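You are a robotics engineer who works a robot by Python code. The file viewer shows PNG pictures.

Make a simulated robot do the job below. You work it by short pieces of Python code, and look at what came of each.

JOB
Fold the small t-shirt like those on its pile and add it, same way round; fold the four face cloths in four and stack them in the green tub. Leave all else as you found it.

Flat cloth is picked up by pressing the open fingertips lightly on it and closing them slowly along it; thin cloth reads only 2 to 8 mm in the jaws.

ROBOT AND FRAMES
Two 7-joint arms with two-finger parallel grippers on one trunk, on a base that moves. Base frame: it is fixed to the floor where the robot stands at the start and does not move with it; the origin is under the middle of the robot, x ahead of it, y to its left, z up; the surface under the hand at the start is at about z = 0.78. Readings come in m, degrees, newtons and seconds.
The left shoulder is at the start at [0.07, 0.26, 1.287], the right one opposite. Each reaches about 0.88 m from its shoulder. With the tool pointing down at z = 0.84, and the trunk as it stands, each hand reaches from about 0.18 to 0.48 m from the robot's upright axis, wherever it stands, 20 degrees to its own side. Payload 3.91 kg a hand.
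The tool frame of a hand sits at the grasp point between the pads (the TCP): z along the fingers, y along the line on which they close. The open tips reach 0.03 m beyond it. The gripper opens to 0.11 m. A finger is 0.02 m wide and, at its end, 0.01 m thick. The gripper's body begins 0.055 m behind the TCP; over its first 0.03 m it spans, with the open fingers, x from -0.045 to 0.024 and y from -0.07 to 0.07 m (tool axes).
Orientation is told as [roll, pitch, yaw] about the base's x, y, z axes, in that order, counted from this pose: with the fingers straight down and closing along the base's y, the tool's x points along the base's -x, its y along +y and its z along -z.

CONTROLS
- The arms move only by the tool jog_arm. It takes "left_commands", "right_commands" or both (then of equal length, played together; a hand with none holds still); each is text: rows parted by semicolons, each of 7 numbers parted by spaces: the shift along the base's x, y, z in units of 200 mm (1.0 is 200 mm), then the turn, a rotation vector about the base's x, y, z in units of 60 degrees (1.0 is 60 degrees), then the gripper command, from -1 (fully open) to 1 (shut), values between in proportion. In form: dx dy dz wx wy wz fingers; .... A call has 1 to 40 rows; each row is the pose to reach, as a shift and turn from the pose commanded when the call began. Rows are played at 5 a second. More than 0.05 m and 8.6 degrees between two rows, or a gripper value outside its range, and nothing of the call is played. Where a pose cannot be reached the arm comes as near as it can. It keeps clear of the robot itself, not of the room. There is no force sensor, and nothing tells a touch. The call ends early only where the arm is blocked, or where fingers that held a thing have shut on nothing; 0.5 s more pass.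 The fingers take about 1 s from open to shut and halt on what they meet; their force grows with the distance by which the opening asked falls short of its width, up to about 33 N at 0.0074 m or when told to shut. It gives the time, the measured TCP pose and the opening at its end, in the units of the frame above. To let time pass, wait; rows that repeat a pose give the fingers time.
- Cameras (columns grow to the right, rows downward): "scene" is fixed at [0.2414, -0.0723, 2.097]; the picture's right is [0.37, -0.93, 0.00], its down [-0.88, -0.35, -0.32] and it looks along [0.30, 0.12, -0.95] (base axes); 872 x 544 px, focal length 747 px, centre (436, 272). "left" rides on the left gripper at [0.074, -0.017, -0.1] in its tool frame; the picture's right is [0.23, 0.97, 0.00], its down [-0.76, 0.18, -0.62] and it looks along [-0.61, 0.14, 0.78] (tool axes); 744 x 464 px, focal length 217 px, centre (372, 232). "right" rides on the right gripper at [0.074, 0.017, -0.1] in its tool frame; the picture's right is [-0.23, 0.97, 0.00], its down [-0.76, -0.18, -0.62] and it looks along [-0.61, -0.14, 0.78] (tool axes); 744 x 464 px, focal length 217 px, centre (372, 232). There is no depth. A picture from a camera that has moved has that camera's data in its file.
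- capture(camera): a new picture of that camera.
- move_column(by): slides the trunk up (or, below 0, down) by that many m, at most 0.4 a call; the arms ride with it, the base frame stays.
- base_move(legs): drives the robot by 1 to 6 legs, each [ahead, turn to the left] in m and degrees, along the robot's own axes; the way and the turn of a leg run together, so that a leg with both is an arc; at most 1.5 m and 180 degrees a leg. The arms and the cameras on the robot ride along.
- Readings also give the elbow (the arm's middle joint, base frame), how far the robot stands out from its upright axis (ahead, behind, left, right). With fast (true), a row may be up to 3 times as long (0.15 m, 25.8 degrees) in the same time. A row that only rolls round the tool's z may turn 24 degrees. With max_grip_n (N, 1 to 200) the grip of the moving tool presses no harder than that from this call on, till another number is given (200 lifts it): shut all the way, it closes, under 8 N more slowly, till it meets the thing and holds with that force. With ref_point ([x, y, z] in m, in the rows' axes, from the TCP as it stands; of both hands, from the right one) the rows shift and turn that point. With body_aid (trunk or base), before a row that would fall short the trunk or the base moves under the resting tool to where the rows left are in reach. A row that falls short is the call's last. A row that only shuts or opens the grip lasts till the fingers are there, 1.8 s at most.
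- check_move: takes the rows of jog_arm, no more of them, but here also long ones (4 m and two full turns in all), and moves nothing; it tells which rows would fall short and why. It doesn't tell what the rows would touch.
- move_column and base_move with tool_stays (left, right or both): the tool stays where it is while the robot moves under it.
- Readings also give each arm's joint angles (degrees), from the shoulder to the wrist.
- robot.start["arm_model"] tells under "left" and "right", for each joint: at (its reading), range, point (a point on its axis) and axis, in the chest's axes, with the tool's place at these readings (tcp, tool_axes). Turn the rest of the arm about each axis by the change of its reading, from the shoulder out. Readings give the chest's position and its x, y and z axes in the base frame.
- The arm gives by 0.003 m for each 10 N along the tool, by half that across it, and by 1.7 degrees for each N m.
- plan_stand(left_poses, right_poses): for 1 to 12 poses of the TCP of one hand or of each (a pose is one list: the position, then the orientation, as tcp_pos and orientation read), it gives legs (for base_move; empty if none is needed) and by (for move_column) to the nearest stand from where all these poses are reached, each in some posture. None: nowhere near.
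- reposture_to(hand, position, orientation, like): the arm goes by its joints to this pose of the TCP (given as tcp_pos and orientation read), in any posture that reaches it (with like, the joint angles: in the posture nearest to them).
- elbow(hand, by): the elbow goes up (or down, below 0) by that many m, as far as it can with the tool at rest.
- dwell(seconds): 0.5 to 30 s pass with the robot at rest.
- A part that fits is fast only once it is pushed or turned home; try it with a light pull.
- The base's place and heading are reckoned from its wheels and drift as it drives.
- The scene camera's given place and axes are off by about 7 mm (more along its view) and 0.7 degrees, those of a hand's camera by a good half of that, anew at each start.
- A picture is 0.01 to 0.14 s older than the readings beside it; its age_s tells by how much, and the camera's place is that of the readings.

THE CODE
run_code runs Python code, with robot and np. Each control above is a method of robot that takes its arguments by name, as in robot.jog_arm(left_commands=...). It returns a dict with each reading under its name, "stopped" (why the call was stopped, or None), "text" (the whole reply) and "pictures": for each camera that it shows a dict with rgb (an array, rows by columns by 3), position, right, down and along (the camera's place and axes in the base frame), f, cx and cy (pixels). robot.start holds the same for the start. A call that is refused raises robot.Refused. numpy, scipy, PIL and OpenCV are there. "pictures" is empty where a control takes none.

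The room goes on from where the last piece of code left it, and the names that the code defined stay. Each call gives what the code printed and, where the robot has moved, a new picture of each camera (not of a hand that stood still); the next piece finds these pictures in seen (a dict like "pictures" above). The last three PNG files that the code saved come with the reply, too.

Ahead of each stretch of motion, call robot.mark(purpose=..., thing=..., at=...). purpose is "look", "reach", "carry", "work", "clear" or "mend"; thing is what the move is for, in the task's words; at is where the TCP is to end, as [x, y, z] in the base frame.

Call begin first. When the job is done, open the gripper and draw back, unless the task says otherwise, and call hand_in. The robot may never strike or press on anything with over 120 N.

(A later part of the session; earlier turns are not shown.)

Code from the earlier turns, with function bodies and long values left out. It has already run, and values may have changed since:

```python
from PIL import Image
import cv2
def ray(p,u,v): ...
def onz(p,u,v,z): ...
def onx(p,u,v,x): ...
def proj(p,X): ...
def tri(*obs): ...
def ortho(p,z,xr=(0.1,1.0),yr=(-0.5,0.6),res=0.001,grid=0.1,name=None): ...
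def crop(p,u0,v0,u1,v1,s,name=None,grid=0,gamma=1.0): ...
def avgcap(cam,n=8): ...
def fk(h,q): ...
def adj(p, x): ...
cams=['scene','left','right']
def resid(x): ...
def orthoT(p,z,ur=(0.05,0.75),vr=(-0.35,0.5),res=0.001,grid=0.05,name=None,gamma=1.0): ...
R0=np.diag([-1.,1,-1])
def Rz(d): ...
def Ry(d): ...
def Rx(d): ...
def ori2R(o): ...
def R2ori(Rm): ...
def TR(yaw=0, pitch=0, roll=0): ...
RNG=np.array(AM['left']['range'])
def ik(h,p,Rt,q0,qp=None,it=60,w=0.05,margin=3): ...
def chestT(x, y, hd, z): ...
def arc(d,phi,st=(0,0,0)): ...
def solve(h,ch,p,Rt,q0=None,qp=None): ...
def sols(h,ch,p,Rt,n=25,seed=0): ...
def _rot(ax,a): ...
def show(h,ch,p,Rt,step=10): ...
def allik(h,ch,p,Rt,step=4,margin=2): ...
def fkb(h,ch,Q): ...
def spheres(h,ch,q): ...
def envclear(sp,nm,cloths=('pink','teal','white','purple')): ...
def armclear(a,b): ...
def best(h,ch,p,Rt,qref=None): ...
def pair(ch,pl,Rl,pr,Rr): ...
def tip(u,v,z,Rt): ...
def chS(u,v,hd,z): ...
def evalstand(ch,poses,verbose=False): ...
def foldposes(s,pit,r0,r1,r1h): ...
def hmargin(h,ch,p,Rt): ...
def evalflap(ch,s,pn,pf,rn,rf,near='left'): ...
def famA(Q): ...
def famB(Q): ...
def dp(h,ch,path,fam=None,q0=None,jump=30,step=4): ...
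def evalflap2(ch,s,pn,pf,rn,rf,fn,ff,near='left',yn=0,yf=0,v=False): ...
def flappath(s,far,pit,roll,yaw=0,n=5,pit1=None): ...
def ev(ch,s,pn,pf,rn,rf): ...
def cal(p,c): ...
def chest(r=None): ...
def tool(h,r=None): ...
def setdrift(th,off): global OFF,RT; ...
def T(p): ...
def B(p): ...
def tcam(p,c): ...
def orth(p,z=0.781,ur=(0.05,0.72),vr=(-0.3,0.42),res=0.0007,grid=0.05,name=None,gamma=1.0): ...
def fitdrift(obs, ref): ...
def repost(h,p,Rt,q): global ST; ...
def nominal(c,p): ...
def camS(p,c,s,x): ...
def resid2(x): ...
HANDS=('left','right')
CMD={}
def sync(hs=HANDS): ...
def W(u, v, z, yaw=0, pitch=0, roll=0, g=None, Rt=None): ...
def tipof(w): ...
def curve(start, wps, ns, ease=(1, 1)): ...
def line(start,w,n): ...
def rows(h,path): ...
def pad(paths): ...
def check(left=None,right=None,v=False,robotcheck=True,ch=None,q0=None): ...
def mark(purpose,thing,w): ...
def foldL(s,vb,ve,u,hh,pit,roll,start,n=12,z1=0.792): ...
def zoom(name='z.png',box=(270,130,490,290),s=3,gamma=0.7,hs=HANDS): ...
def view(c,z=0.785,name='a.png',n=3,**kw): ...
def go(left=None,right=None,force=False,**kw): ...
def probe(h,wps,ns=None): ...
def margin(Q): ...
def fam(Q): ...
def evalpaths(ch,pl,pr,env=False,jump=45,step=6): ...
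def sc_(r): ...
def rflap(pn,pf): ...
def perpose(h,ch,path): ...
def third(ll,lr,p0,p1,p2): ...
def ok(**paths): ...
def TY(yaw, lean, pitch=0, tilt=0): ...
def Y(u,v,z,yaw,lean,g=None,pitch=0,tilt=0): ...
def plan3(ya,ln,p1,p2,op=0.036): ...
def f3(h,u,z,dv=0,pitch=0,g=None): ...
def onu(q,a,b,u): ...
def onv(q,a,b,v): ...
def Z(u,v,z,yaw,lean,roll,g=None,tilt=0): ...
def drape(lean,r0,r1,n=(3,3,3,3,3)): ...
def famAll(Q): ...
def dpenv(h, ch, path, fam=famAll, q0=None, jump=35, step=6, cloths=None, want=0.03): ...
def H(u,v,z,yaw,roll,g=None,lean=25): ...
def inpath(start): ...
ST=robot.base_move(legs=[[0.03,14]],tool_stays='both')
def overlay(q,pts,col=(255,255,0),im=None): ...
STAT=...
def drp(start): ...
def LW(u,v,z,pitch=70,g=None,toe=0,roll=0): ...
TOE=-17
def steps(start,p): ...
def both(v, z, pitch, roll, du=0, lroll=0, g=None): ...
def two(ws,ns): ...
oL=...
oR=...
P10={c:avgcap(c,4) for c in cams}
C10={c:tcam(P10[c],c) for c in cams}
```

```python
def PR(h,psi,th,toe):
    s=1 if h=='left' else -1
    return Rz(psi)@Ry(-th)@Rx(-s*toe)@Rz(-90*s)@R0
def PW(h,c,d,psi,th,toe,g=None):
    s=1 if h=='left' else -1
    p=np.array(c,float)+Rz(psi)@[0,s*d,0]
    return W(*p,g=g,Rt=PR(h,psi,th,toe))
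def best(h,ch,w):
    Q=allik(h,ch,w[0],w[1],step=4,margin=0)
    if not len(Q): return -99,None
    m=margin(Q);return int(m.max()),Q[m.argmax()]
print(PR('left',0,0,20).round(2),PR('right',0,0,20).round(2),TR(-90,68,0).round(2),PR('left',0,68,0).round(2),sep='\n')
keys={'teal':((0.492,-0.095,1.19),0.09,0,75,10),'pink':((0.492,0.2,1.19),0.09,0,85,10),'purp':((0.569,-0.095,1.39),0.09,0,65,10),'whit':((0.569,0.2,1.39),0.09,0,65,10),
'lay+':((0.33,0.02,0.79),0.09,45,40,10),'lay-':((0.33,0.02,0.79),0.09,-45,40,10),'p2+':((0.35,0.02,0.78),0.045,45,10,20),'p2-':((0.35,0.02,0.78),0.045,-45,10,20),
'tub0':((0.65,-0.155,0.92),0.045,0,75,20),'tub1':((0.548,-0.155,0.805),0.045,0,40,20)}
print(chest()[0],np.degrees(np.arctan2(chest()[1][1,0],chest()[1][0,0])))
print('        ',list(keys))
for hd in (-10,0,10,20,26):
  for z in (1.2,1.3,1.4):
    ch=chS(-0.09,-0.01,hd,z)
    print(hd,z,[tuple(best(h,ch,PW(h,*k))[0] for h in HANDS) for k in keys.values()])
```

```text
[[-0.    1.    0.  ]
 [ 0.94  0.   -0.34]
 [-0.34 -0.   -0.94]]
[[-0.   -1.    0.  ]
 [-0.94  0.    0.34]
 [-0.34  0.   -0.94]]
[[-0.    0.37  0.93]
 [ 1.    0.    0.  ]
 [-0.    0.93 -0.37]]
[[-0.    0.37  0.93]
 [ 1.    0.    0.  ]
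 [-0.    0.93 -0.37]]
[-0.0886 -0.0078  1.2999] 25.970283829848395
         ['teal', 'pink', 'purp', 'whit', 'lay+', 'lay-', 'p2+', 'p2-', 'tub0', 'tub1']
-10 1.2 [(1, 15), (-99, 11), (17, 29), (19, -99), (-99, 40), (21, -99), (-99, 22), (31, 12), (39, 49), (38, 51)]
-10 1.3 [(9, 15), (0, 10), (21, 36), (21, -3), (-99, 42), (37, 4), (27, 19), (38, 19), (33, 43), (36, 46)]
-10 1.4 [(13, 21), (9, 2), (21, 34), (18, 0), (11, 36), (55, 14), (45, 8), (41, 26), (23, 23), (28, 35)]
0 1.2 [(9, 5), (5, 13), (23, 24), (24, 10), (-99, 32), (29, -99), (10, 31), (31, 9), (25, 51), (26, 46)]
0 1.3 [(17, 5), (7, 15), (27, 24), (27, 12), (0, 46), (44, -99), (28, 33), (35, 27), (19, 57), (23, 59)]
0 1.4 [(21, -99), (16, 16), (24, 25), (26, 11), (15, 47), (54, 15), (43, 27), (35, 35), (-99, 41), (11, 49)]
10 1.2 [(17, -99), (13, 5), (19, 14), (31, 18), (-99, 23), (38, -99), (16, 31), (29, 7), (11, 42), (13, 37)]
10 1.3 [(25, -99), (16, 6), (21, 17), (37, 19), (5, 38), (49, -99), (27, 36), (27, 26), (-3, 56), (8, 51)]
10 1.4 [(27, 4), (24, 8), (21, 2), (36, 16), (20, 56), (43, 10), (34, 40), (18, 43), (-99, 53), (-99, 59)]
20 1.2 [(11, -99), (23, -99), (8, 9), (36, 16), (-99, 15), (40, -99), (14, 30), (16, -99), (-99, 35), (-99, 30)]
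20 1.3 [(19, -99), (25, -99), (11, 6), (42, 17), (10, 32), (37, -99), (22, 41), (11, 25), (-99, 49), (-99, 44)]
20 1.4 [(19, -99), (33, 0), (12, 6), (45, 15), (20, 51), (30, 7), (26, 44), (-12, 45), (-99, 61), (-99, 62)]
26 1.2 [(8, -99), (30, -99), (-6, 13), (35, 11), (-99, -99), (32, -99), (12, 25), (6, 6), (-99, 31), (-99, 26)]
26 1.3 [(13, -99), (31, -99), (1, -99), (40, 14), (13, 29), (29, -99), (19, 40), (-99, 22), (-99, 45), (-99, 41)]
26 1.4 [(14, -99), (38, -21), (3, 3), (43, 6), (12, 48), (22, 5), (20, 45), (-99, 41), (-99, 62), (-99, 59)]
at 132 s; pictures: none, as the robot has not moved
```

```python
import itertools,time
t0=time.time()
def bestpair(ch,k): return min(best(h,ch,PW(h,*k))[0] for h in HANDS)
def bopt(ch,ks):
    r=[(bestpair(ch,k),k) for k in ks];return max(r,key=lambda a:a[0])
for (u,hd,z) in [(-0.09,0,1.3),(-0.09,0,1.35),(-0.09,5,1.3),(-0.13,0,1.3),(-0.13,0,1.25),(-0.13,0,1.35),(-0.13,5,1.3),(-0.17,0,1.25),(-0.17,0,1.3)]:
    ch=chS(u,-0.01,hd,z)
    print(u,hd,z)
    for nm,c in (('teal',(0.492,-0.095,1.19)),('pink',(0.492,0.2,1.19)),('purp',(0.569,-0.095,1.39)),('whit',(0.569,0.2,1.39))):
        print('   ',nm,[[bestpair(ch,(c,0.09,0,th,toe)) for th in (45,60,75,90)] for toe in (0,15,30)])
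    print('    tub',[tuple(best(h,ch,PW(h,*keys[k]))[0] for h in HANDS) for k in ('tub0','tub1','lay+','lay-','p2+','p2-')])
print(time.time()-t0)
```

```text
-0.09 0 1.3
    teal [[8, 3, 5, 3], [16, 7, 6, 7], [19, 13, -99, -99]]
    pink [[-1, 3, 5, 5], [13, -99, 8, 10], [26, 19, 16, 18]]
    purp [[17, 18, 16, 17], [28, 29, 26, 22], [35, 38, 31, 26]]
    whit [[-99, -1, 9, 15], [12, 16, 16, 22], [23, 27, 29, 32]]
    tub [(19, 57), (23, 59), (0, 46), (44, -99), (28, 33), (35, 27)]
-0.09 0 1.35
    teal [[11, 5, 8, -99], [6, -24, 8, -99], [19, 14, 12, 15]]
    pink [[2, 7, 7, -99], [14, 12, -99, 14], [25, 21, 19, 22]]
    purp [[19, 18, 13, 18], [27, 31, 23, 20], [35, 34, 27, 25]]
    whit [[-99, 0, 11, 16], [14, 16, 16, 22], [25, 28, 30, 30]]
    tub [(13, 52), (19, 57), (7, 51), (52, 7), (41, 31), (36, 34)]
-0.09 5 1.3
    teal [[-99, 2, 2, 4], [-99, 4, 2, 3], [11, 8, 6, 7]]
    pink [[6, -99, 2, -99], [17, 12, 12, 14], [29, 23, 21, 22]]
    purp [[12, 16, 15, 17], [23, 23, 22, 17], [33, 33, 26, 22]]
    whit [[-1, 6, 9, 14], [18, 20, 18, 27], [29, 32, 34, 36]]
    tub [(11, 60), (16, 55), (2, 42), (47, -99), (28, 36), (33, 26)]
-0.13 0 1.3
    teal [[15, 12, 12, 10], [25, 17, 14, 15], [28, 21, 18, 20]]
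    pink [[3, 10, 12, 12], [16, 14, 16, 17], [28, 28, 24, 25]]
    purp [[15, 18, 19, 25], [27, 30, 34, 30], [34, 41, 39, 35]]
    whit [[-99, -5, 8, 15], [7, 15, 18, 23], [20, 25, 29, 32]]
    tub [(14, 52), (19, 56), (4, 51), (51, 3), (30, 30), (35, 25)]
-0.13 0 1.25
    teal [[18, 14, 10, 11], [27, 18, 7, 12], [29, 22, 17, 17]]
    pink [[0, 7, -99, -99], [16, 14, 15, 15], [27, 28, 23, 24]]
    purp [[11, 18, 19, 24], [25, 30, 33, 33], [33, 38, 43, 38]]
    whit [[-99, -99, 3, 13], [-2, 13, 17, 21], [16, 23, 27, 31]]
    tub [(19, 56), (22, 59), (-99, 45), (43, -99), (23, 31), (34, 21)]
-0.13 0 1.35
    teal [[16, 11, 15, 10], [24, 18, 16, 19], [28, 23, 21, 23]]
    pink [[7, 13, 15, 13], [16, 18, 19, 16], [29, 29, 27, 29]]
    purp [[17, 18, 18, 25], [29, 32, 32, 29], [36, 41, 36, 33]]
    whit [[-99, -1, 10, 16], [11, 16, 19, 25], [22, 27, 30, 32]]
    tub [(-99, 42), (13, 50), (12, 48), (55, 11), (38, 26), (34, 33)]
-0.13 5 1.3
    teal [[8, 6, 9, -99], [20, 12, 9, 10], [23, 16, 14, 15]]
    pink [[7, 6, 9, 8], [19, 18, 21, 21], [33, 32, 29, 30]]
    purp [[8, 15, 16, 25], [22, 27, 30, 25], [31, 37, 35, 30]]
    whit [[-7, 6, 14, 21], [15, 20, 22, 28], [27, 31, 35, 38]]
    tub [(-99, 58), (10, 63), (6, 48), (52, 1), (30, 36), (30, 26)]
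-0.17 0 1.25
    teal [[18, 16, 17, 18], [29, 27, 22, 21], [37, 31, 26, 25]]
    pink [[-1, 9, 15, 16], [16, 16, 22, 24], [27, 29, 32, 32]]
    purp [[6, 17, 20, 29], [19, 29, 33, 39], [30, 38, 43, 47]]
    whit [[-99, -99, 3, 12], [-99, 8, 16, 21], [10, 20, 26, 29]]
    tub [(11, 49), (17, 55), (1, 50), (51, 0), (29, 28), (32, 25)]
-0.17 0 1.3
    teal [[19, 15, 20, 18], [30, 26, 23, 23], [37, 31, 27, 28]]
    pink [[0, 11, 16, 15], [16, 17, 24, 21], [28, 30, 32, 32]]
    purp [[10, 18, 20, 32], [24, 30, 35, 39], [34, 40, 45, 44]]
    whit [[-99, -6, 7, 14], [-5, 12, 18, 23], [15, 23, 27, 30]]
    tub [(-99, 39), (11, 48), (8, 48), (55, 7), (33, 24), (32, 27)]
1.2168715000152588
at 132 s; pictures: none, as the robot has not moved
```

```python
ch=chS(-0.128,-0.017,0,1.3)
res=[]
for psi in (-60,-45,-30,-15,0,15,30,45,60):
    rr=[]
    for u in (0.24,0.28,0.32,0.36,0.40):
        for v in (-0.1,-0.05,0,0.05,0.1,0.15):
            f=Rz(psi)@[1,0,0];c=np.array([u,v,0.78])
            a=bestpair(ch,(c-f*0.045+[0,0,0.01],0.085,psi,40,20));a0=bestpair(ch,(c+f*0.08+[0,0,0.12],0.085,psi,60,20))
            for p2 in ([psi-90] if psi>0 else [psi+90] if psi<0 else [90,-90]):
                b=bestpair(ch,(c,0.045,p2,10,20));b2=bestpair(ch,(c+[0,0,0.14],0.045,p2*0.8,30,20))
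                rr.append((min(a,a0,b,b2),u,v,p2,a,a0,b,b2))
    rr.sort(reverse=True);print(psi,rr[:4])
```

```text
-60 [(-29, 0.32, -0.1, 30, -27, -29, 25, 11), (-32, 0.36, -0.05, 30, 1, -32, 33, 15), (-99, 0.4, 0.15, 30, -99, -99, 5, 19), (-99, 0.4, 0.1, 30, -11, -99, 17, 20)]
-45 [(8, 0.4, -0.1, 45, 16, 8, 22, 12), (5, 0.4, -0.05, 45, 14, 5, 27, 12), (3, 0.4, 0, 45, 13, 3, 25, 14), (2, 0.4, 0.1, 45, 11, 2, 7, 17)]
-30 [(5, 0.4, 0, 60, 25, 18, 14, 5), (5, 0.4, -0.1, 60, 30, 25, 17, 5), (4, 0.4, 0.05, 60, 24, 17, 4, 6), (4, 0.4, -0.05, 60, 27, 21, 20, 4)]
-15 [(-99, 0.4, 0.15, 75, 25, 25, -99, 4), (-99, 0.4, 0.1, 75, 32, 31, -99, 1), (-99, 0.4, 0.05, 75, 39, 29, -99, -99), (-99, 0.4, 0, 75, 38, 37, 4, -99)]
0 [(-99, 0.4, 0.15, 90, 33, 31, -99, 1), (-99, 0.4, 0.15, -90, 33, 31, -99, -99), (-99, 0.4, 0.1, 90, 35, 38, -99, 6), (-99, 0.4, 0.1, -90, 35, 38, -10, -99)]
15 [(1, 0.4, 0.1, -75, 30, 32, 4, 1), (-12, 0.4, 0.15, -75, 30, 32, -12, -7), (-99, 0.4, 0.05, -75, 31, 34, 9, -99), (-99, 0.4, 0, -75, 35, 36, 8, -99)]
30 [(6, 0.4, 0.1, -60, 30, 29, 13, 6), (5, 0.4, 0.05, -60, 29, 25, 18, 5), (5, 0.4, -0.05, -60, 24, 18, 12, 5), (4, 0.4, 0, -60, 26, 20, 20, 4)]
45 [(10, 0.4, 0.1, -45, 18, 10, 19, 12), (9, 0.4, 0.15, -45, 22, 19, 11, 9), (9, 0.36, 0.15, -45, 17, 9, 12, 9), (7, 0.4, 0.05, -45, 16, 7, 24, 12)]
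60 [(-3, 0.32, 0.15, -30, 1, -3, 17, 12), (-10, 0.36, 0.15, -30, 5, -10, 16, 15), (-20, 0.4, 0.15, -30, 10, -20, 15, 10), (-20, 0.36, 0.1, -30, 3, -20, 23, 15)]
at 132 s; pictures: none, as the robot has not moved
```

```python
def PW2(h,c,d,psi,th,toe,dy=0,g=None):
    s=1 if h=='left' else -1
    p=np.array(c,float)+Rz(psi)@[0,s*d,0]
    return W(*p,g=g,Rt=PR(h,psi+dy,th,toe))
def bh(h,ch,c,d,psi,ths,toes,dys):
    return max((best(h,ch,PW2(h,c,d,psi,th,toe,dy))[0],th,toe,dy) for th in ths for toe in toes for dy in dys)
for z in (1.3,1.34):
  ch=chS(-0.128,-0.017,0,z)
  print('z',z,'tub',[[bh(h,ch,c,0.045,0,ths,(toe,),(0,))[:2] for h in HANDS] for toe in (15,25,35) for c,ths in (((0.65,-0.155,0.92),(60,75)),((0.548,-0.155,0.805),(30,45)))])
  for psi in (-45,35,45):
    for (u,v) in ((0.34,0.0),(0.34,0.1),(0.37,0.05),(0.37,0.12),(0.37,-0.05)):
        f=Rz(psi)@[1,0,0];c=np.array([u,v,0.78]);p2=psi-90*np.sign(psi)
        print(psi,u,v,'lay',[bh(h,ch,c-f*0.045+[0,0,0.01],0.085,psi,(25,40),(15,30),(-10,0,10)) for h in HANDS],'hi',[bh(h,ch,c+f*0.08+[0,0,0.12],0.085,psi,(25,40,60),(15,30),(-10,0,10))[0] for h in HANDS],'p2',[bh(h,ch,c,0.045,p2,(0,10,20),(15,25),(0,)) for h in HANDS],[bh(h,ch,c+[0,0,0.14],0.045,p2*0.6,(20,40),(15,25),(0,))[0] for h in HANDS])
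```

```text
z 1.3 tub [[(16, 60), (53, 60)], [(19, 45), (55, 45)], [(20, 60), (53, 60)], [(23, 45), (57, 45)], [(22, 60), (45, 60)], [(25, 45), (53, 45)]]
-45 0.34 0.0 lay [(55, 40, 30, 10), (32, 25, 30, 10)] hi [55, 18] p2 [(38, 0, 25, 0), (39, 20, 25, 0)] [17, 38]
-45 0.34 0.1 lay [(55, 40, 30, 10), (26, 25, 30, 10)] hi [61, 24] p2 [(34, 0, 25, 0), (26, 20, 25, 0)] [10, 37]
-45 0.37 0.05 lay [(55, 40, 30, 10), (34, 25, 30, 10)] hi [58, 26] p2 [(40, 0, 25, 0), (30, 20, 25, 0)] [22, 40]
-45 0.37 0.12 lay [(54, 40, 30, 10), (25, 25, 30, 10)] hi [64, 26] p2 [(38, 0, 25, 0), (20, 20, 15, 0)] [18, 38]
-45 0.37 -0.05 lay [(54, 40, 30, 10), (30, 25, 30, 10)] hi [47, 20] p2 [(36, 0, 25, 0), (41, 20, 15, 0)] [24, 40]
35 0.34 0.0 lay [(30, 40, 30, -10), (54, 40, 30, 10)] hi [22, 54] p2 [(39, 20, 25, 0), (35, 0, 25, 0)] [37, 16]
35 0.34 0.1 lay [(26, 40, 30, 10), (49, 40, 30, -10)] hi [19, 41] p2 [(38, 20, 25, 0), (24, 0, 25, 0)] [37, 14]
35 0.37 0.05 lay [(30, 40, 30, 0), (53, 40, 30, -10)] hi [25, 46] p2 [(39, 20, 15, 0), (29, 0, 25, 0)] [40, 16]
35 0.37 0.12 lay [(28, 40, 30, 10), (44, 40, 30, -10)] hi [25, 37] p2 [(37, 20, 25, 0), (21, 0, 25, 0)] [39, 15]
35 0.37 -0.05 lay [(35, 25, 30, 0), (56, 40, 30, 0)] hi [28, 57] p2 [(32, 20, 15, 0), (39, 0, 25, 0)] [40, 17]
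45 0.34 0.0 lay [(28, 25, 30, -10), (55, 40, 30, -10)] hi [18, 51] p2 [(41, 20, 25, 0), (37, 0, 25, 0)] [36, 21]
45 0.34 0.1 lay [(25, 40, 30, -10), (46, 40, 30, -10)] hi [18, 38] p2 [(40, 20, 25, 0), (27, 0, 25, 0)] [33, 15]
45 0.37 0.05 lay [(29, 40, 30, -10), (50, 40, 30, -10)] hi [22, 43] p2 [(41, 20, 25, 0), (33, 0, 25, 0)] [38, 22]
45 0.37 0.12 lay [(28, 40, 30, 0), (42, 40, 30, -10)] hi [20, 33] p2 [(41, 20, 15, 0), (23, 0, 25, 0)] [35, 18]
45 0.37 -0.05 lay [(36, 25, 30, -10), (56, 40, 30, -10)] hi [24, 55] p2 [(35, 20, 25, 0), (41, 0, 25, 0)] [37, 22]
z 1.34 tub [[(11, 60), (50, 60)], [(15, 45), (52, 45)], [(15, 60), (46, 60)], [(19, 45), (51, 45)], [(13, 60), (37, 60)], [(20, 45), (43, 45)]]
-45 0.34 0.0 lay [(57, 40, 30, 10), (32, 25, 30, 10)] hi [53, 24] p2 [(45, 0, 25, 0), (38, 20, 15, 0)] [22, 39]
-45 0.34 0.1 lay [(57, 40, 15, 0), (25, 25, 30, 10)] hi [62, 31] p2 [(40, 0, 25, 0), (23, 20, 25, 0)] [16, 42]
-45 0.37 0.05 lay [(58, 40, 15, 0), (34, 25, 30, 10)] hi [57, 31] p2 [(46, 0, 25, 0), (28, 20, 15, 0)] [23, 43]
-45 0.37 0.12 lay [(59, 40, 15, 10), (24, 25, 30, 10)] hi [63, 33] p2 [(44, 0, 25, 0), (17, 20, 15, 0)] [22, 38]
-45 0.37 -0.05 lay [(52, 40, 15, 10), (37, 25, 30, 10)] hi [45, 31] p2 [(38, 0, 25, 0), (41, 20, 15, 0)] [25, 42]
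35 0.34 0.0 lay [(37, 40, 30, -10), (57, 40, 30, 0)] hi [29, 52] p2 [(39, 20, 15, 0), (39, 0, 25, 0)] [39, 21]
35 0.34 0.1 lay [(33, 40, 30, 10), (46, 40, 30, 0)] hi [28, 39] p2 [(41, 20, 15, 0), (25, 0, 25, 0)] [42, 20]
35 0.37 0.05 lay [(37, 40, 30, -10), (51, 40, 30, -10)] hi [31, 44] p2 [(39, 20, 15, 0), (31, 0, 25, 0)] [42, 22]
35 0.37 0.12 lay [(35, 40, 30, 10), (42, 40, 30, -10)] hi [30, 34] p2 [(40, 20, 15, 0), (21, 0, 25, 0)] [42, 18]
35 0.37 -0.05 lay [(41, 25, 30, 0), (60, 40, 30, -10)] hi [35, 56] p2 [(29, 20, 15, 0), (44, 0, 25, 0)] [44, 25]
45 0.34 0.0 lay [(36, 25, 30, -10), (56, 40, 30, -10)] hi [26, 49] p2 [(42, 20, 15, 0), (41, 0, 25, 0)] [40, 22]
45 0.34 0.1 lay [(33, 40, 30, -10), (44, 40, 30, -10)] hi [25, 36] p2 [(43, 20, 15, 0), (27, 0, 25, 0)] [38, 19]
45 0.37 0.05 lay [(34, 40, 30, -10), (48, 40, 15, -10)] hi [28, 41] p2 [(43, 20, 15, 0), (33, 0, 25, 0)] [42, 24]
45 0.37 0.12 lay [(34, 40, 30, -10), (39, 40, 30, -10)] hi [28, 31] p2 [(41, 20, 25, 0), (23, 0, 25, 0)] [39, 23]
45 0.37 -0.05 lay [(38, 25, 30, -10), (57, 40, 15, -10)] hi [30, 53] p2 [(33, 20, 15, 0), (45, 10, 25, 0)] [42, 26]
at 132 s; pictures: none, as the robot has not moved
```

```python
print(ST['text'])
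L,Rr,Sc=C10['left'],C10['right'],C10['scene']
print('pink front br',onu(Rr,486,199,0.477),'back',onv(Rr,513,206,0.08))
print('rail pinkR',onv(Rr,625,226,0.077),onv(Rr,615,226,0.077),onv(Rr,635,226,0.077),'top',onv(Rr,648,230,0.077))
print('rail tealL',onv(Rr,609,274,0.028))
print('tri rail',tri((Rr,625,226),(Sc,578/1.6-0.2,476/1.6-0.2)),tri((Rr,609,274),(Sc,634/1.6-0.2,487/1.6-0.2)))
print('left rail',onv(L,672,194,0.322),onv(L,693,204,0.322))
crop(P10['scene'],340,150,640,400,4,name='s.png',grid=20,gamma=0.8)
crop(P10['right'],560,180,744,340,6,name='r.png',grid=20,gamma=0.8)
crop(robot.start['pictures']['left'],0,0,744,464,1.3,name='l0.png',gamma=0.8);
```

```text
clock: 132.2
left_tcp_pos: [0.2953, 0.3256, 0.9715]
left_orientation: [67.7, 0.0, -82.2]
left_finger_gap: 0.0413
left_joint angles: [6.0, 16.5, -38.6, 122.0, 7.7, -51.0, -75.9]
left_elbow: [-0.167, 0.347, 0.936]
right_tcp_pos: [0.3457, 0.1174, 0.9581]
right_orientation: [73.8, -12.0, -53.3]
right_finger_gap: 0.0401
right_joint angles: [-16.6, -1.4, -38.2, 127.0, 44.8, -27.2, 51.2]
right_elbow: [0.034, -0.217, 0.931]
left joints allow a turn about the tool's z of: [100.0, -200.0]
right joints allow a turn about the tool's z of: [120.0, -220.0]
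trunk travel left (down, up): [-0.81, 0.13]
robot x, y, heading: [-0.0828, -0.0183, 34.1]
stands out: [0.54, 0.28, 0.42, 0.33]
chest position: [-0.0824, -0.0172, 1.2999]
chest axes: [[0.8305, 0.557, -0.0001], [-0.557, 0.8305, 0.0002], [0.0002, -0.0001, 1.0]]
pink front br [0.477  0.0846 1.0465] back [0.5044 0.08   1.0815]
rail pinkR [0.4633 0.077  1.155 ] [0.4466 0.077  1.1366] [0.4825 0.077  1.176 ] top [0.4514 0.077  1.1616]
rail tealL [0.4835 0.028  1.1721]
tri rail (array([0.4933, 0.0748, 1.1767]), [0.0003, 0.0003]) (array([0.4948, 0.0264, 1.1805]), [0.0012, 0.0012])
left rail [0.4794 0.322  1.171 ] [0.4624 0.322  1.1743]
at 132 s; pictures: s.png, r.png, l0.png
```

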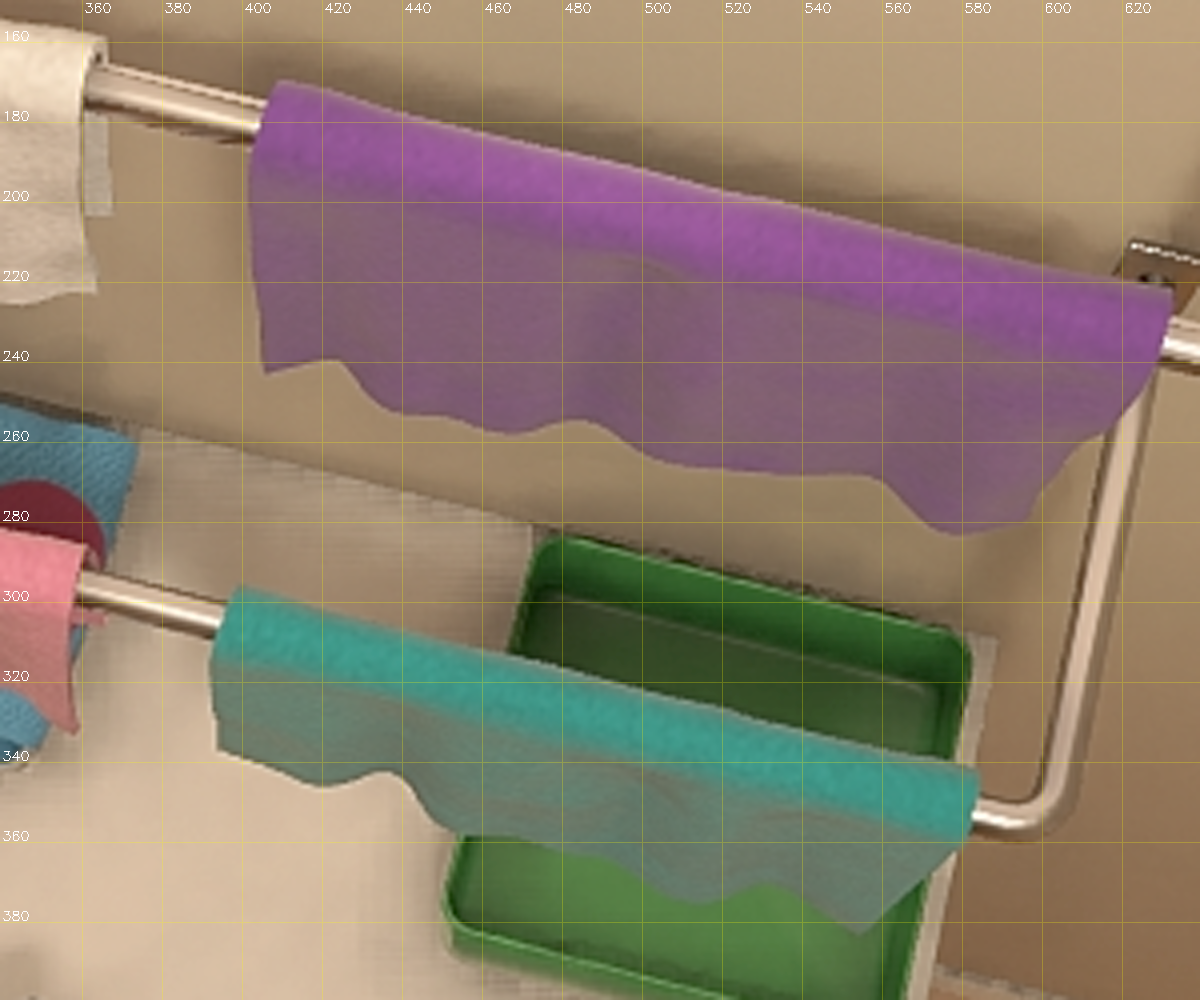

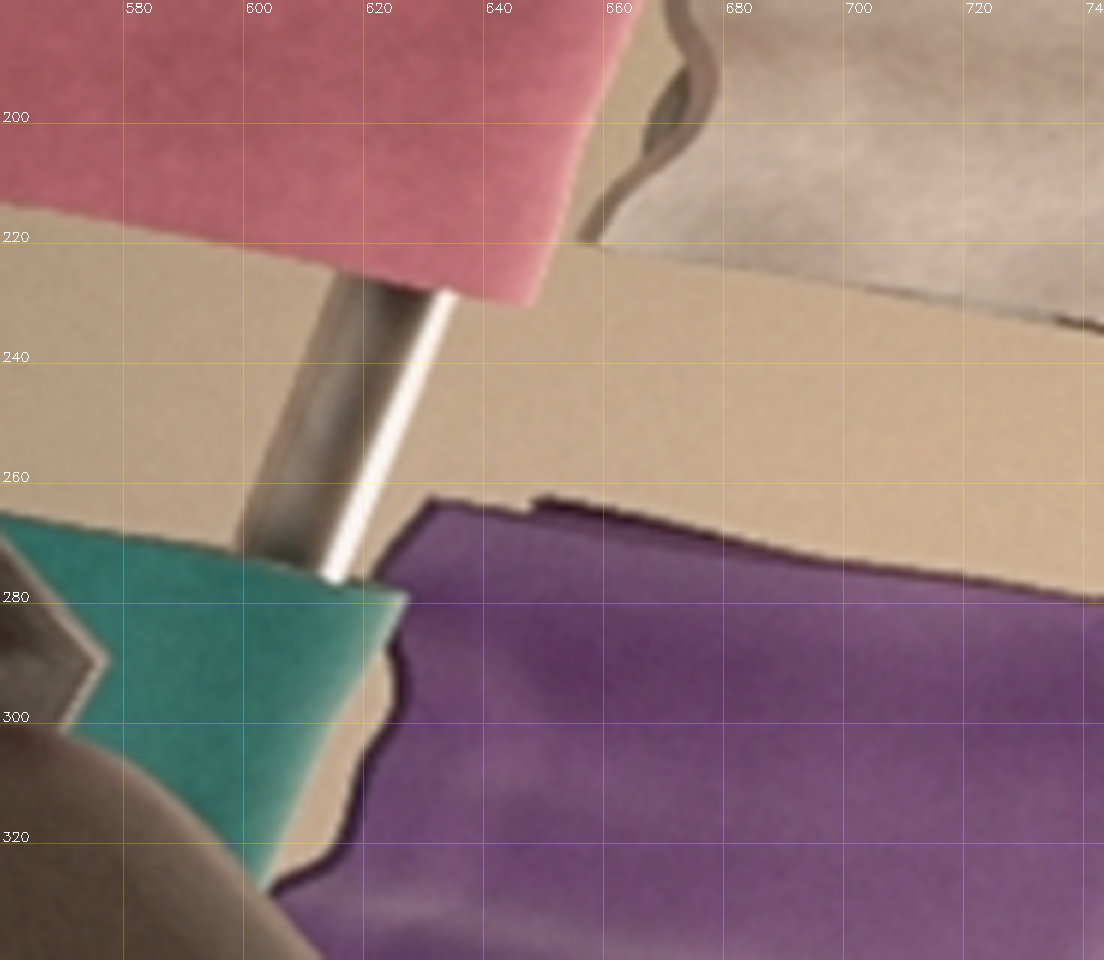

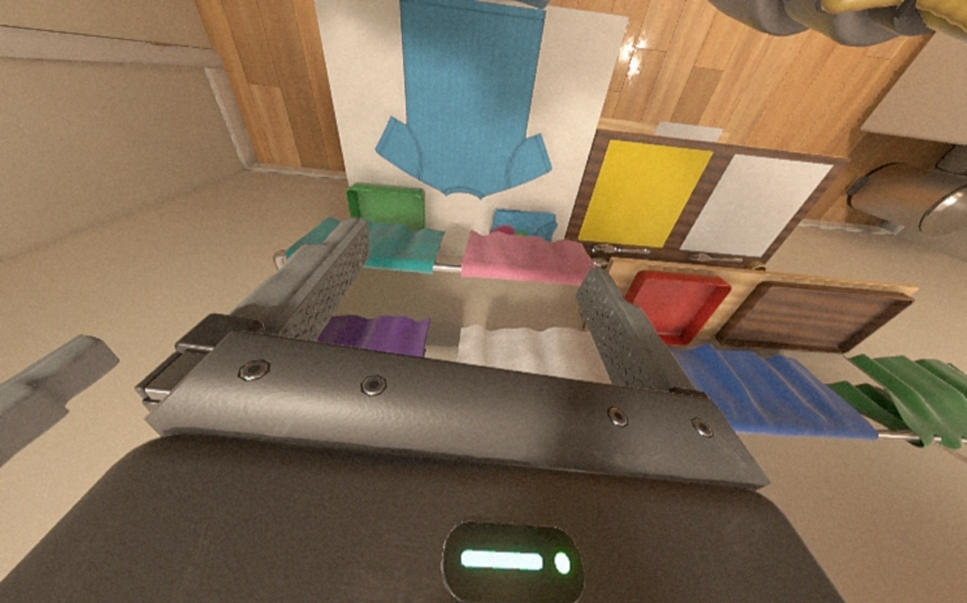

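```python
mark('reach','teal face cloth',PW('right',(0.494,-0.095,1.18),0.085,0,60,25))
ST=robot.base_move(legs=[[-0.04,-26]]);print(ST['text']);sync()
print(chest()[0],np.degrees(np.arctan2(chest()[1][1,0],chest()[1][0,0])),[tipof(CMD[h]) for h in HANDS])
P11={c:avgcap(c,6) for c in ('scene','left','right')};C11={c:tcam(P11[c],c) for c in P11}
for c in HANDS:
    im=overlay(C11[c],STAT);crop(im,0,0,744,464,2,name=c+'.png',gamma=0.8)
```

```text
clock: 134.2
left_tcp_pos: [0.373, 0.1006, 0.9719]
left_orientation: [67.8, 0.0, -109.4]
left_finger_gap: 0.0413
left_joint angles: [6.0, 16.5, -38.6, 122.0, 7.8, -51.0, -75.9]
left_elbow: [-0.028, 0.331, 0.936]
right_tcp_pos: [0.3229, -0.1067, 0.9582]
right_orientation: [74.0, -11.9, -80.5]
right_finger_gap: 0.0401
right_joint angles: [-16.5, -1.4, -38.2, 126.8, 44.7, -27.1, 51.4]
right_elbow: [-0.107, -0.263, 0.931]
trunk travel left (down, up): [-0.81, 0.13]
robot x, y, heading: [-0.1209, -0.0286, 6.7]
stands out: [0.54, 0.28, 0.42, 0.33]
chest position: [-0.1199, -0.0313, 1.2998]
chest axes: [[0.9933, 0.1154, 0.0003], [-0.1154, 0.9933, 0.0003], [-0.0002, -0.0003, 1.0]]
[-0.1277 -0.0167  1.2998] -1.251874823308731 [array([0.4033, 0.0337, 0.9606]), array([ 0.3294, -0.1529,  0.9501])]
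at 134 s; pictures: scene, right, left, left.png, right.png
```

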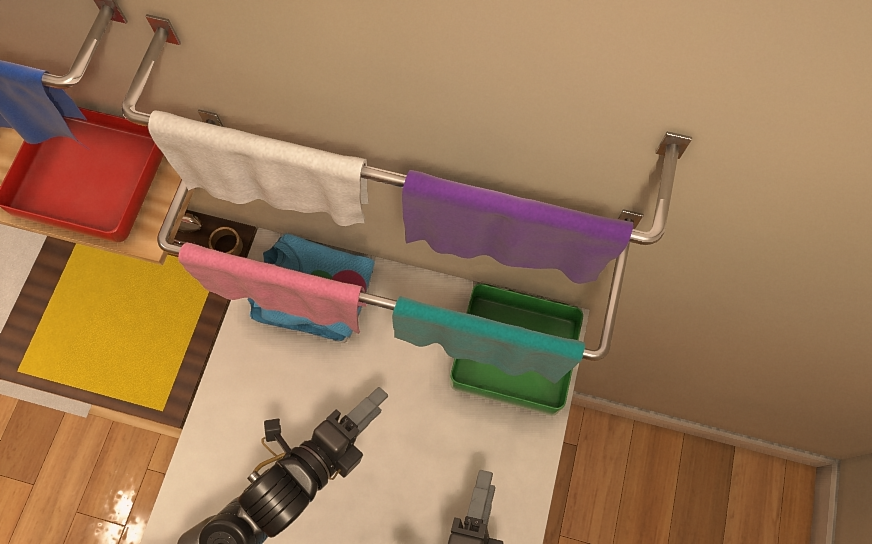

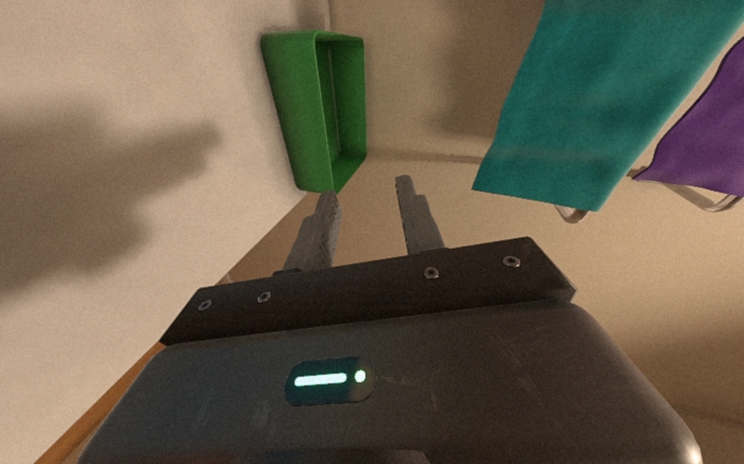

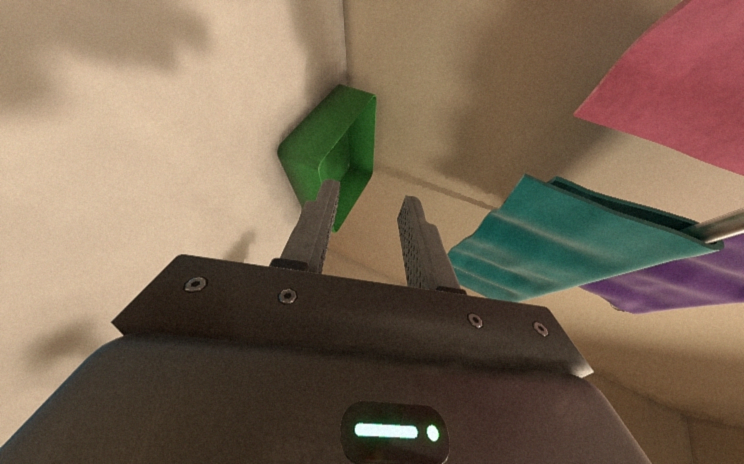

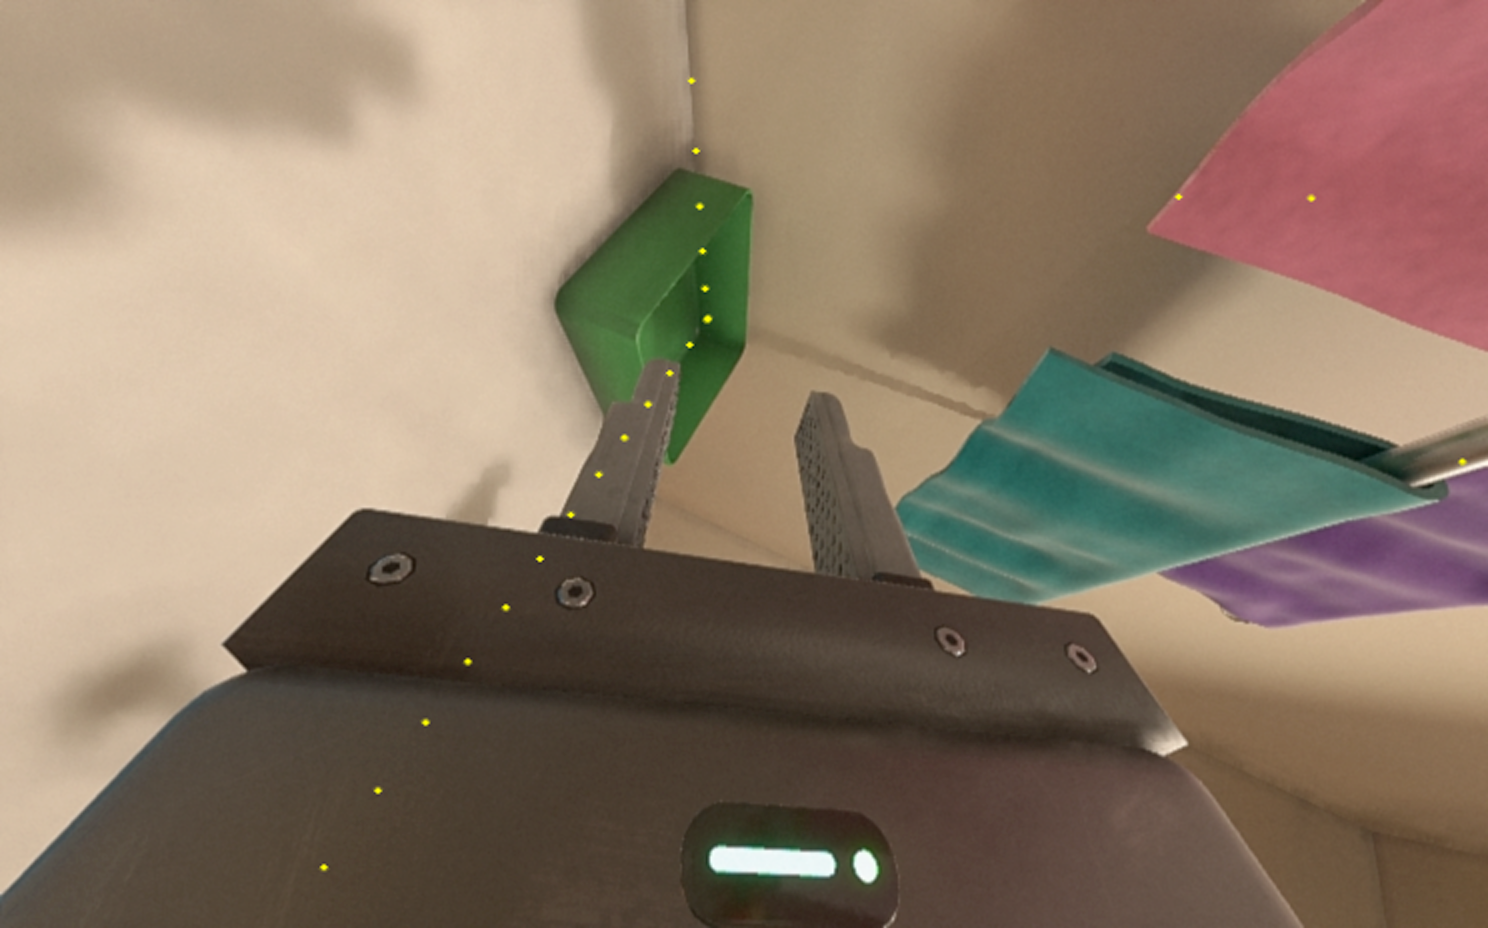

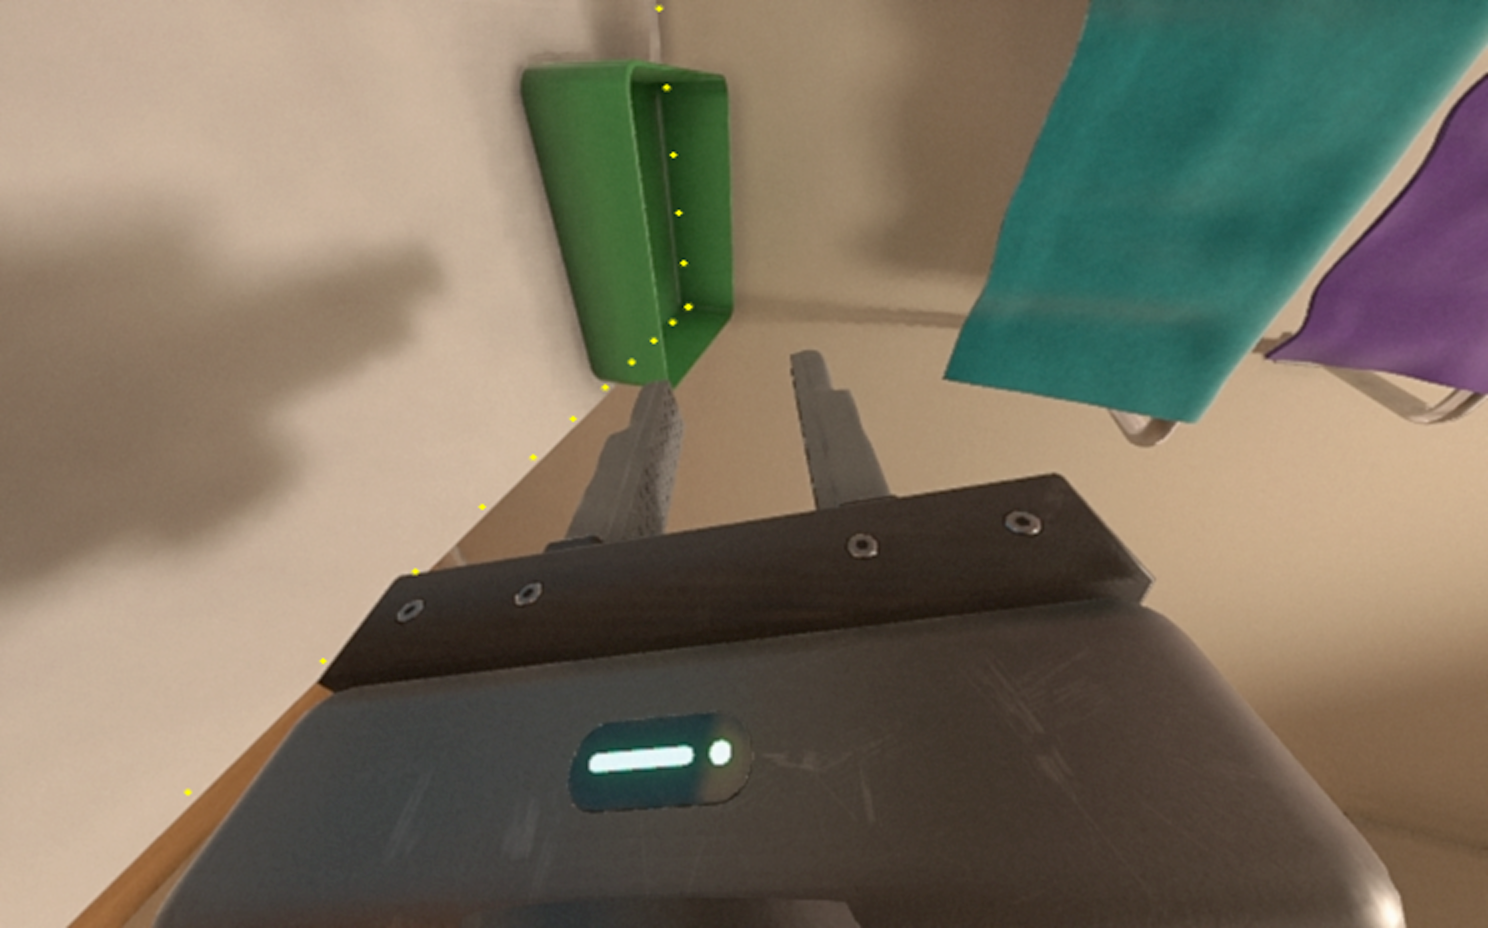

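```python
def fingerpts(h,r=None):
    r=ST if r is None else r
    p,Rt=tool(h,r);g=r[h+'_finger_gap']/2
    return np.array([p+Rt@[x,s*(g+y),0.03] for s in (1,-1) for x in (-0.01,0.01) for y in (0,0.009)])
ims=[]
for h in HANDS:
    F=fingerpts(h);pp=proj(C11['scene'],F);c=pp.mean(0).round().astype(int);print(h,F.round(4),pp.round(1))
    b=(c[0]-25,c[1]-25,c[0]+25,c[1]+25);im=crop(P11['scene'],*b,14,grid=10,gamma=0.8)
    for a in pp: cv2.circle(im,(int((a[0]-b[0]+0.5)*14),int((a[1]-b[1]+0.5)*14)),3,(255,0,0),-1)
    ims.append(im)
Image.fromarray(np.hstack(ims)).save('f.png')
crop(P11['left'],490,140,744,300,5,name='l.png',grid=20,gamma=0.7);
```

```text
left [[0.4056 0.0212 0.9797]
 [0.4087 0.0197 0.988 ]
 [0.4148 0.039  0.9797]
 [0.4178 0.0375 0.988 ]
 [0.3918 0.0284 0.9414]
 [0.3887 0.03   0.9331]
 [0.4009 0.0462 0.9414]
 [0.3979 0.0477 0.9331]] [[390.5 400.3]
 [391.8 397.6]
 [380.9 391.3]
 [382.1 388.6]
 [385.  412.1]
 [383.8 414.6]
 [375.7 403.4]
 [374.6 405.9]]
right [[ 0.3351 -0.1586  0.971 ]
 [ 0.3376 -0.1567  0.9795]
 [ 0.3346 -0.139   0.9669]
 [ 0.337  -0.1372  0.9754]
 [ 0.3243 -0.1668  0.9333]
 [ 0.3219 -0.1687  0.9248]
 [ 0.3237 -0.1473  0.9292]
 [ 0.3213 -0.1491  0.9207]] [[495.9 480.1]
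 [495.5 477.7]
 [482.6 477.1]
 [482.1 474.6]
 [497.7 490.8]
 [498.1 493.1]
 [484.8 487.8]
 [485.2 490.1]]
at 134 s; pictures: f.png, l.png
```

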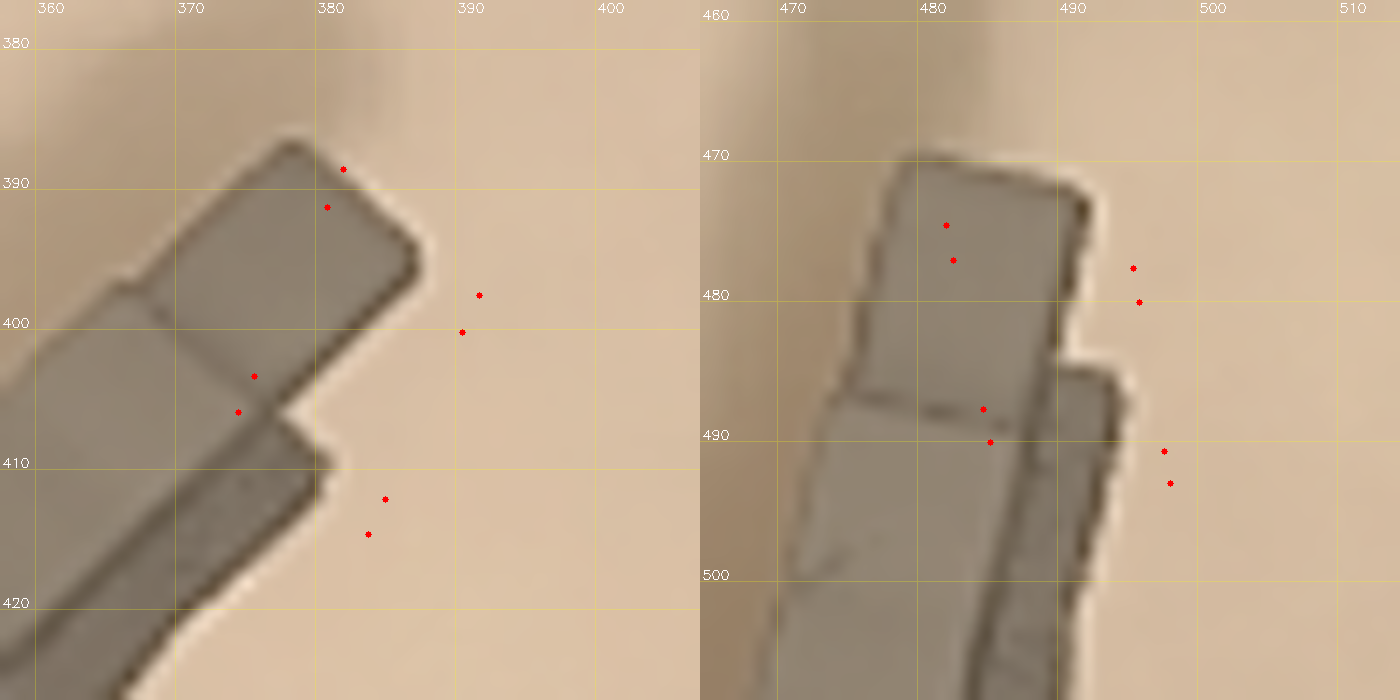

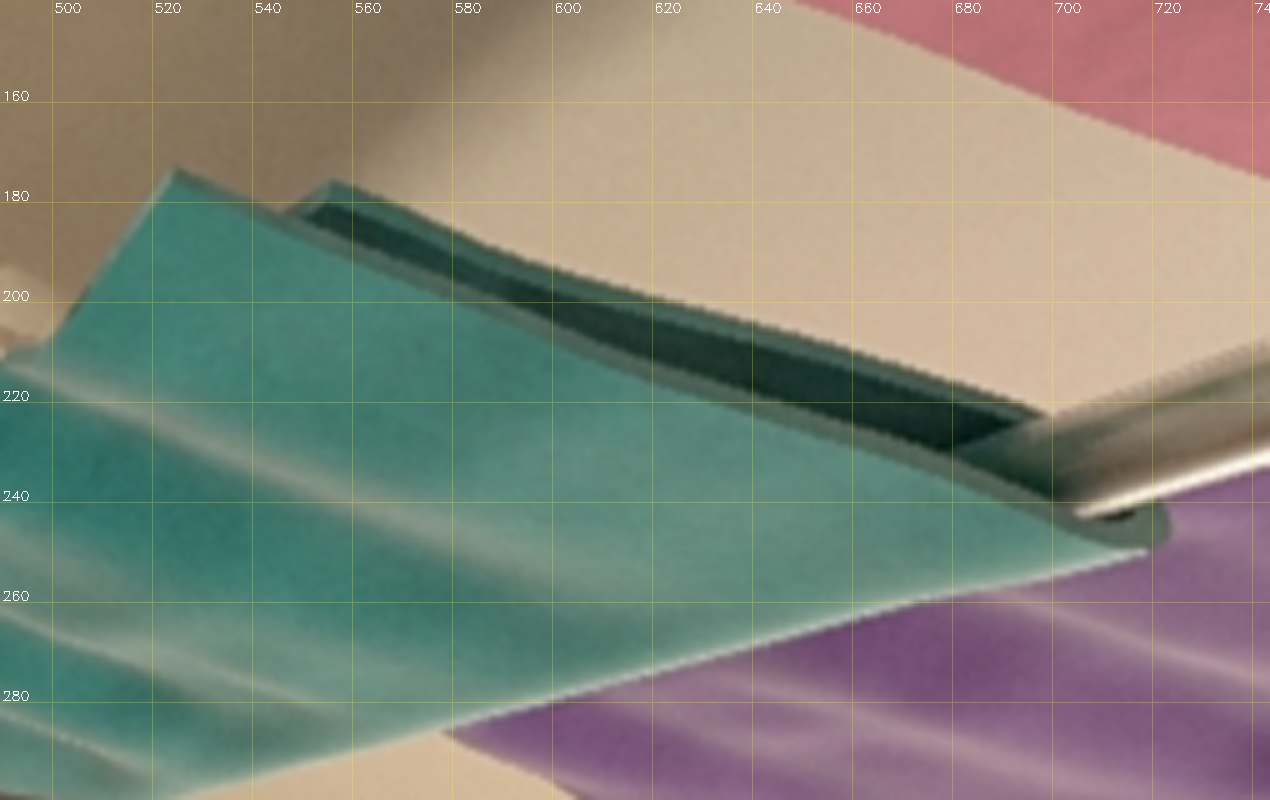

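```python
old={'left_tcp_pos':[0.2953,0.3256,0.9715],'left_orientation':[67.7,0.0,-82.2],'left_finger_gap':0.0413,'right_tcp_pos':[0.3457,0.1174,0.9581],'right_orientation':[73.8,-12.0,-53.3],'right_finger_gap':0.0401}
def showf(P,C,r=None,name='f.png'):
    ims=[]
    for h in HANDS:
        F=fingerpts(h,r);pp=proj(C,F);c=pp.mean(0).round().astype(int);print(h,pp.round(1).tolist())
        b=(c[0]-25,c[1]-25,c[0]+25,c[1]+25);im=crop(P,*b,14,grid=10,gamma=0.8)
        for a in pp: cv2.circle(im,(int((a[0]-b[0]+0.5)*14),int((a[1]-b[1]+0.5)*14)),3,(255,0,0),-1)
        ims.append(im)
    Image.fromarray(np.hstack(ims)).save(name)
showf(P10['scene'],C10['scene'],old)
```

```text
left [[225.6, 381.6], [224.9, 378.3], [213.2, 378.2], [212.4, 374.9], [228.6, 396.2], [229.2, 399.2], [216.5, 392.8], [217.2, 395.9]]
right [[352.1, 403.3], [350.0, 400.9], [339.7, 406.8], [337.5, 404.5], [361.2, 413.3], [363.2, 415.4], [349.2, 416.7], [351.2, 418.8]]
at 134 s; pictures: f.png
```

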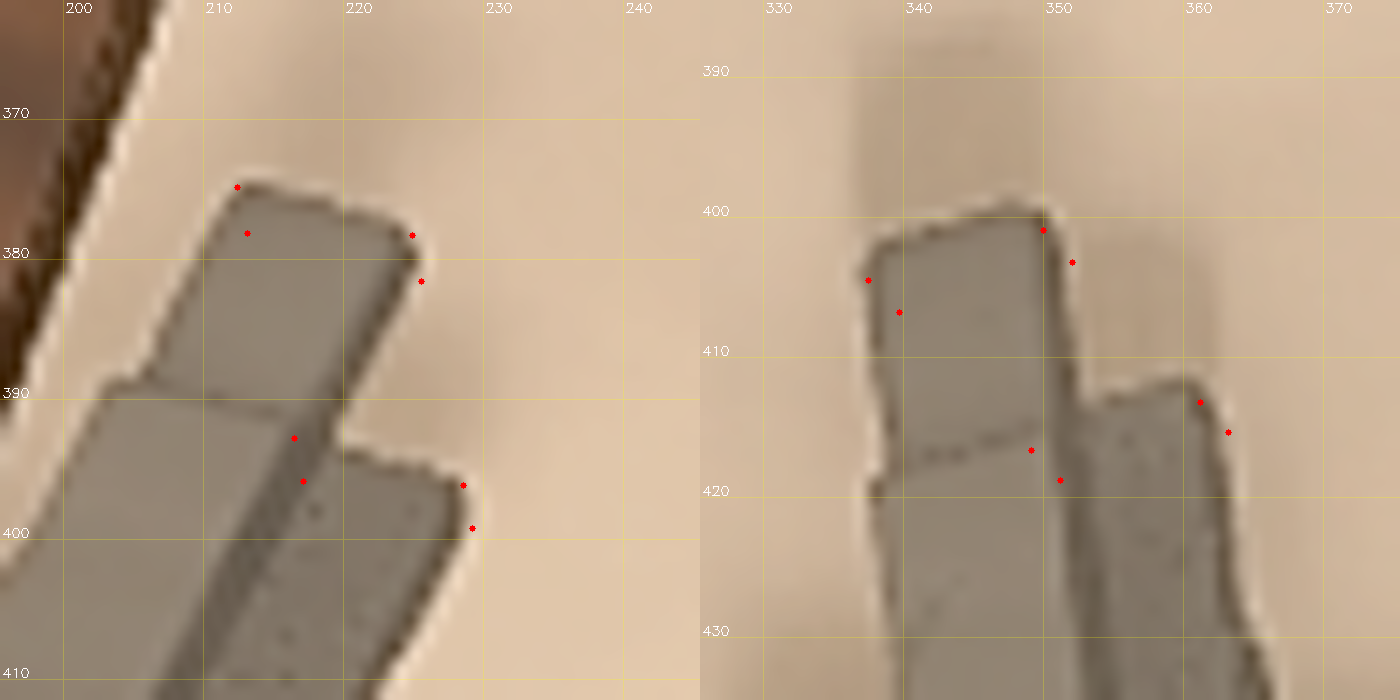

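```python
Sc=C11['scene'];obs=[];ref=[]
for h,px in (('left',[(388.0,395.0),(378.2,386.0)]),('right',[(492.5,472.0),(478.8,469.2)])):
    F=fingerpts(h)
    for i,p in zip((1,3),px): obs.append(F[i][:2]);ref.append(onz(Sc,*p,F[i][2])[:2])
print(np.round(np.array(ref)-np.array(obs),4))
fitdrift(obs,ref);sync()
C11={c:tcam(P11[c],c) for c in P11}
print(chest()[0],np.degrees(np.arctan2(chest()[1][1,0],chest()[1][0,0])))
rail=[(0.494,v,1.18) for v in np.arange(-0.25,0.36,0.01)]
for c in HANDS:
    im=overlay(C11[c],STAT[:-4]+rail);crop(im,200,0,744,320,2.5,name=c+'.png',gamma=0.8)
L=C11['left']
print('teal front corner',onv(L,524.5,174,0.028),'back',onv(L,556,176,0.028),'top',onv(L,722,245,0.028))
```

```text
[[0.0023 0.0065]
 [0.0022 0.0067]
 [0.0066 0.006 ]
 [0.0062 0.0065]]
drift 1.185338196712226 [-0.0014 -0.0035  0.    ] res 0.0008217399235935785
[-0.1242 -0.0206  1.2998] -0.06653662659650564
teal front corner [0.4934 0.028  1.0567] back [0.5034 0.028  1.0809] top [0.4898 0.028  1.194 ]
at 134 s; pictures: left.png, right.png
```

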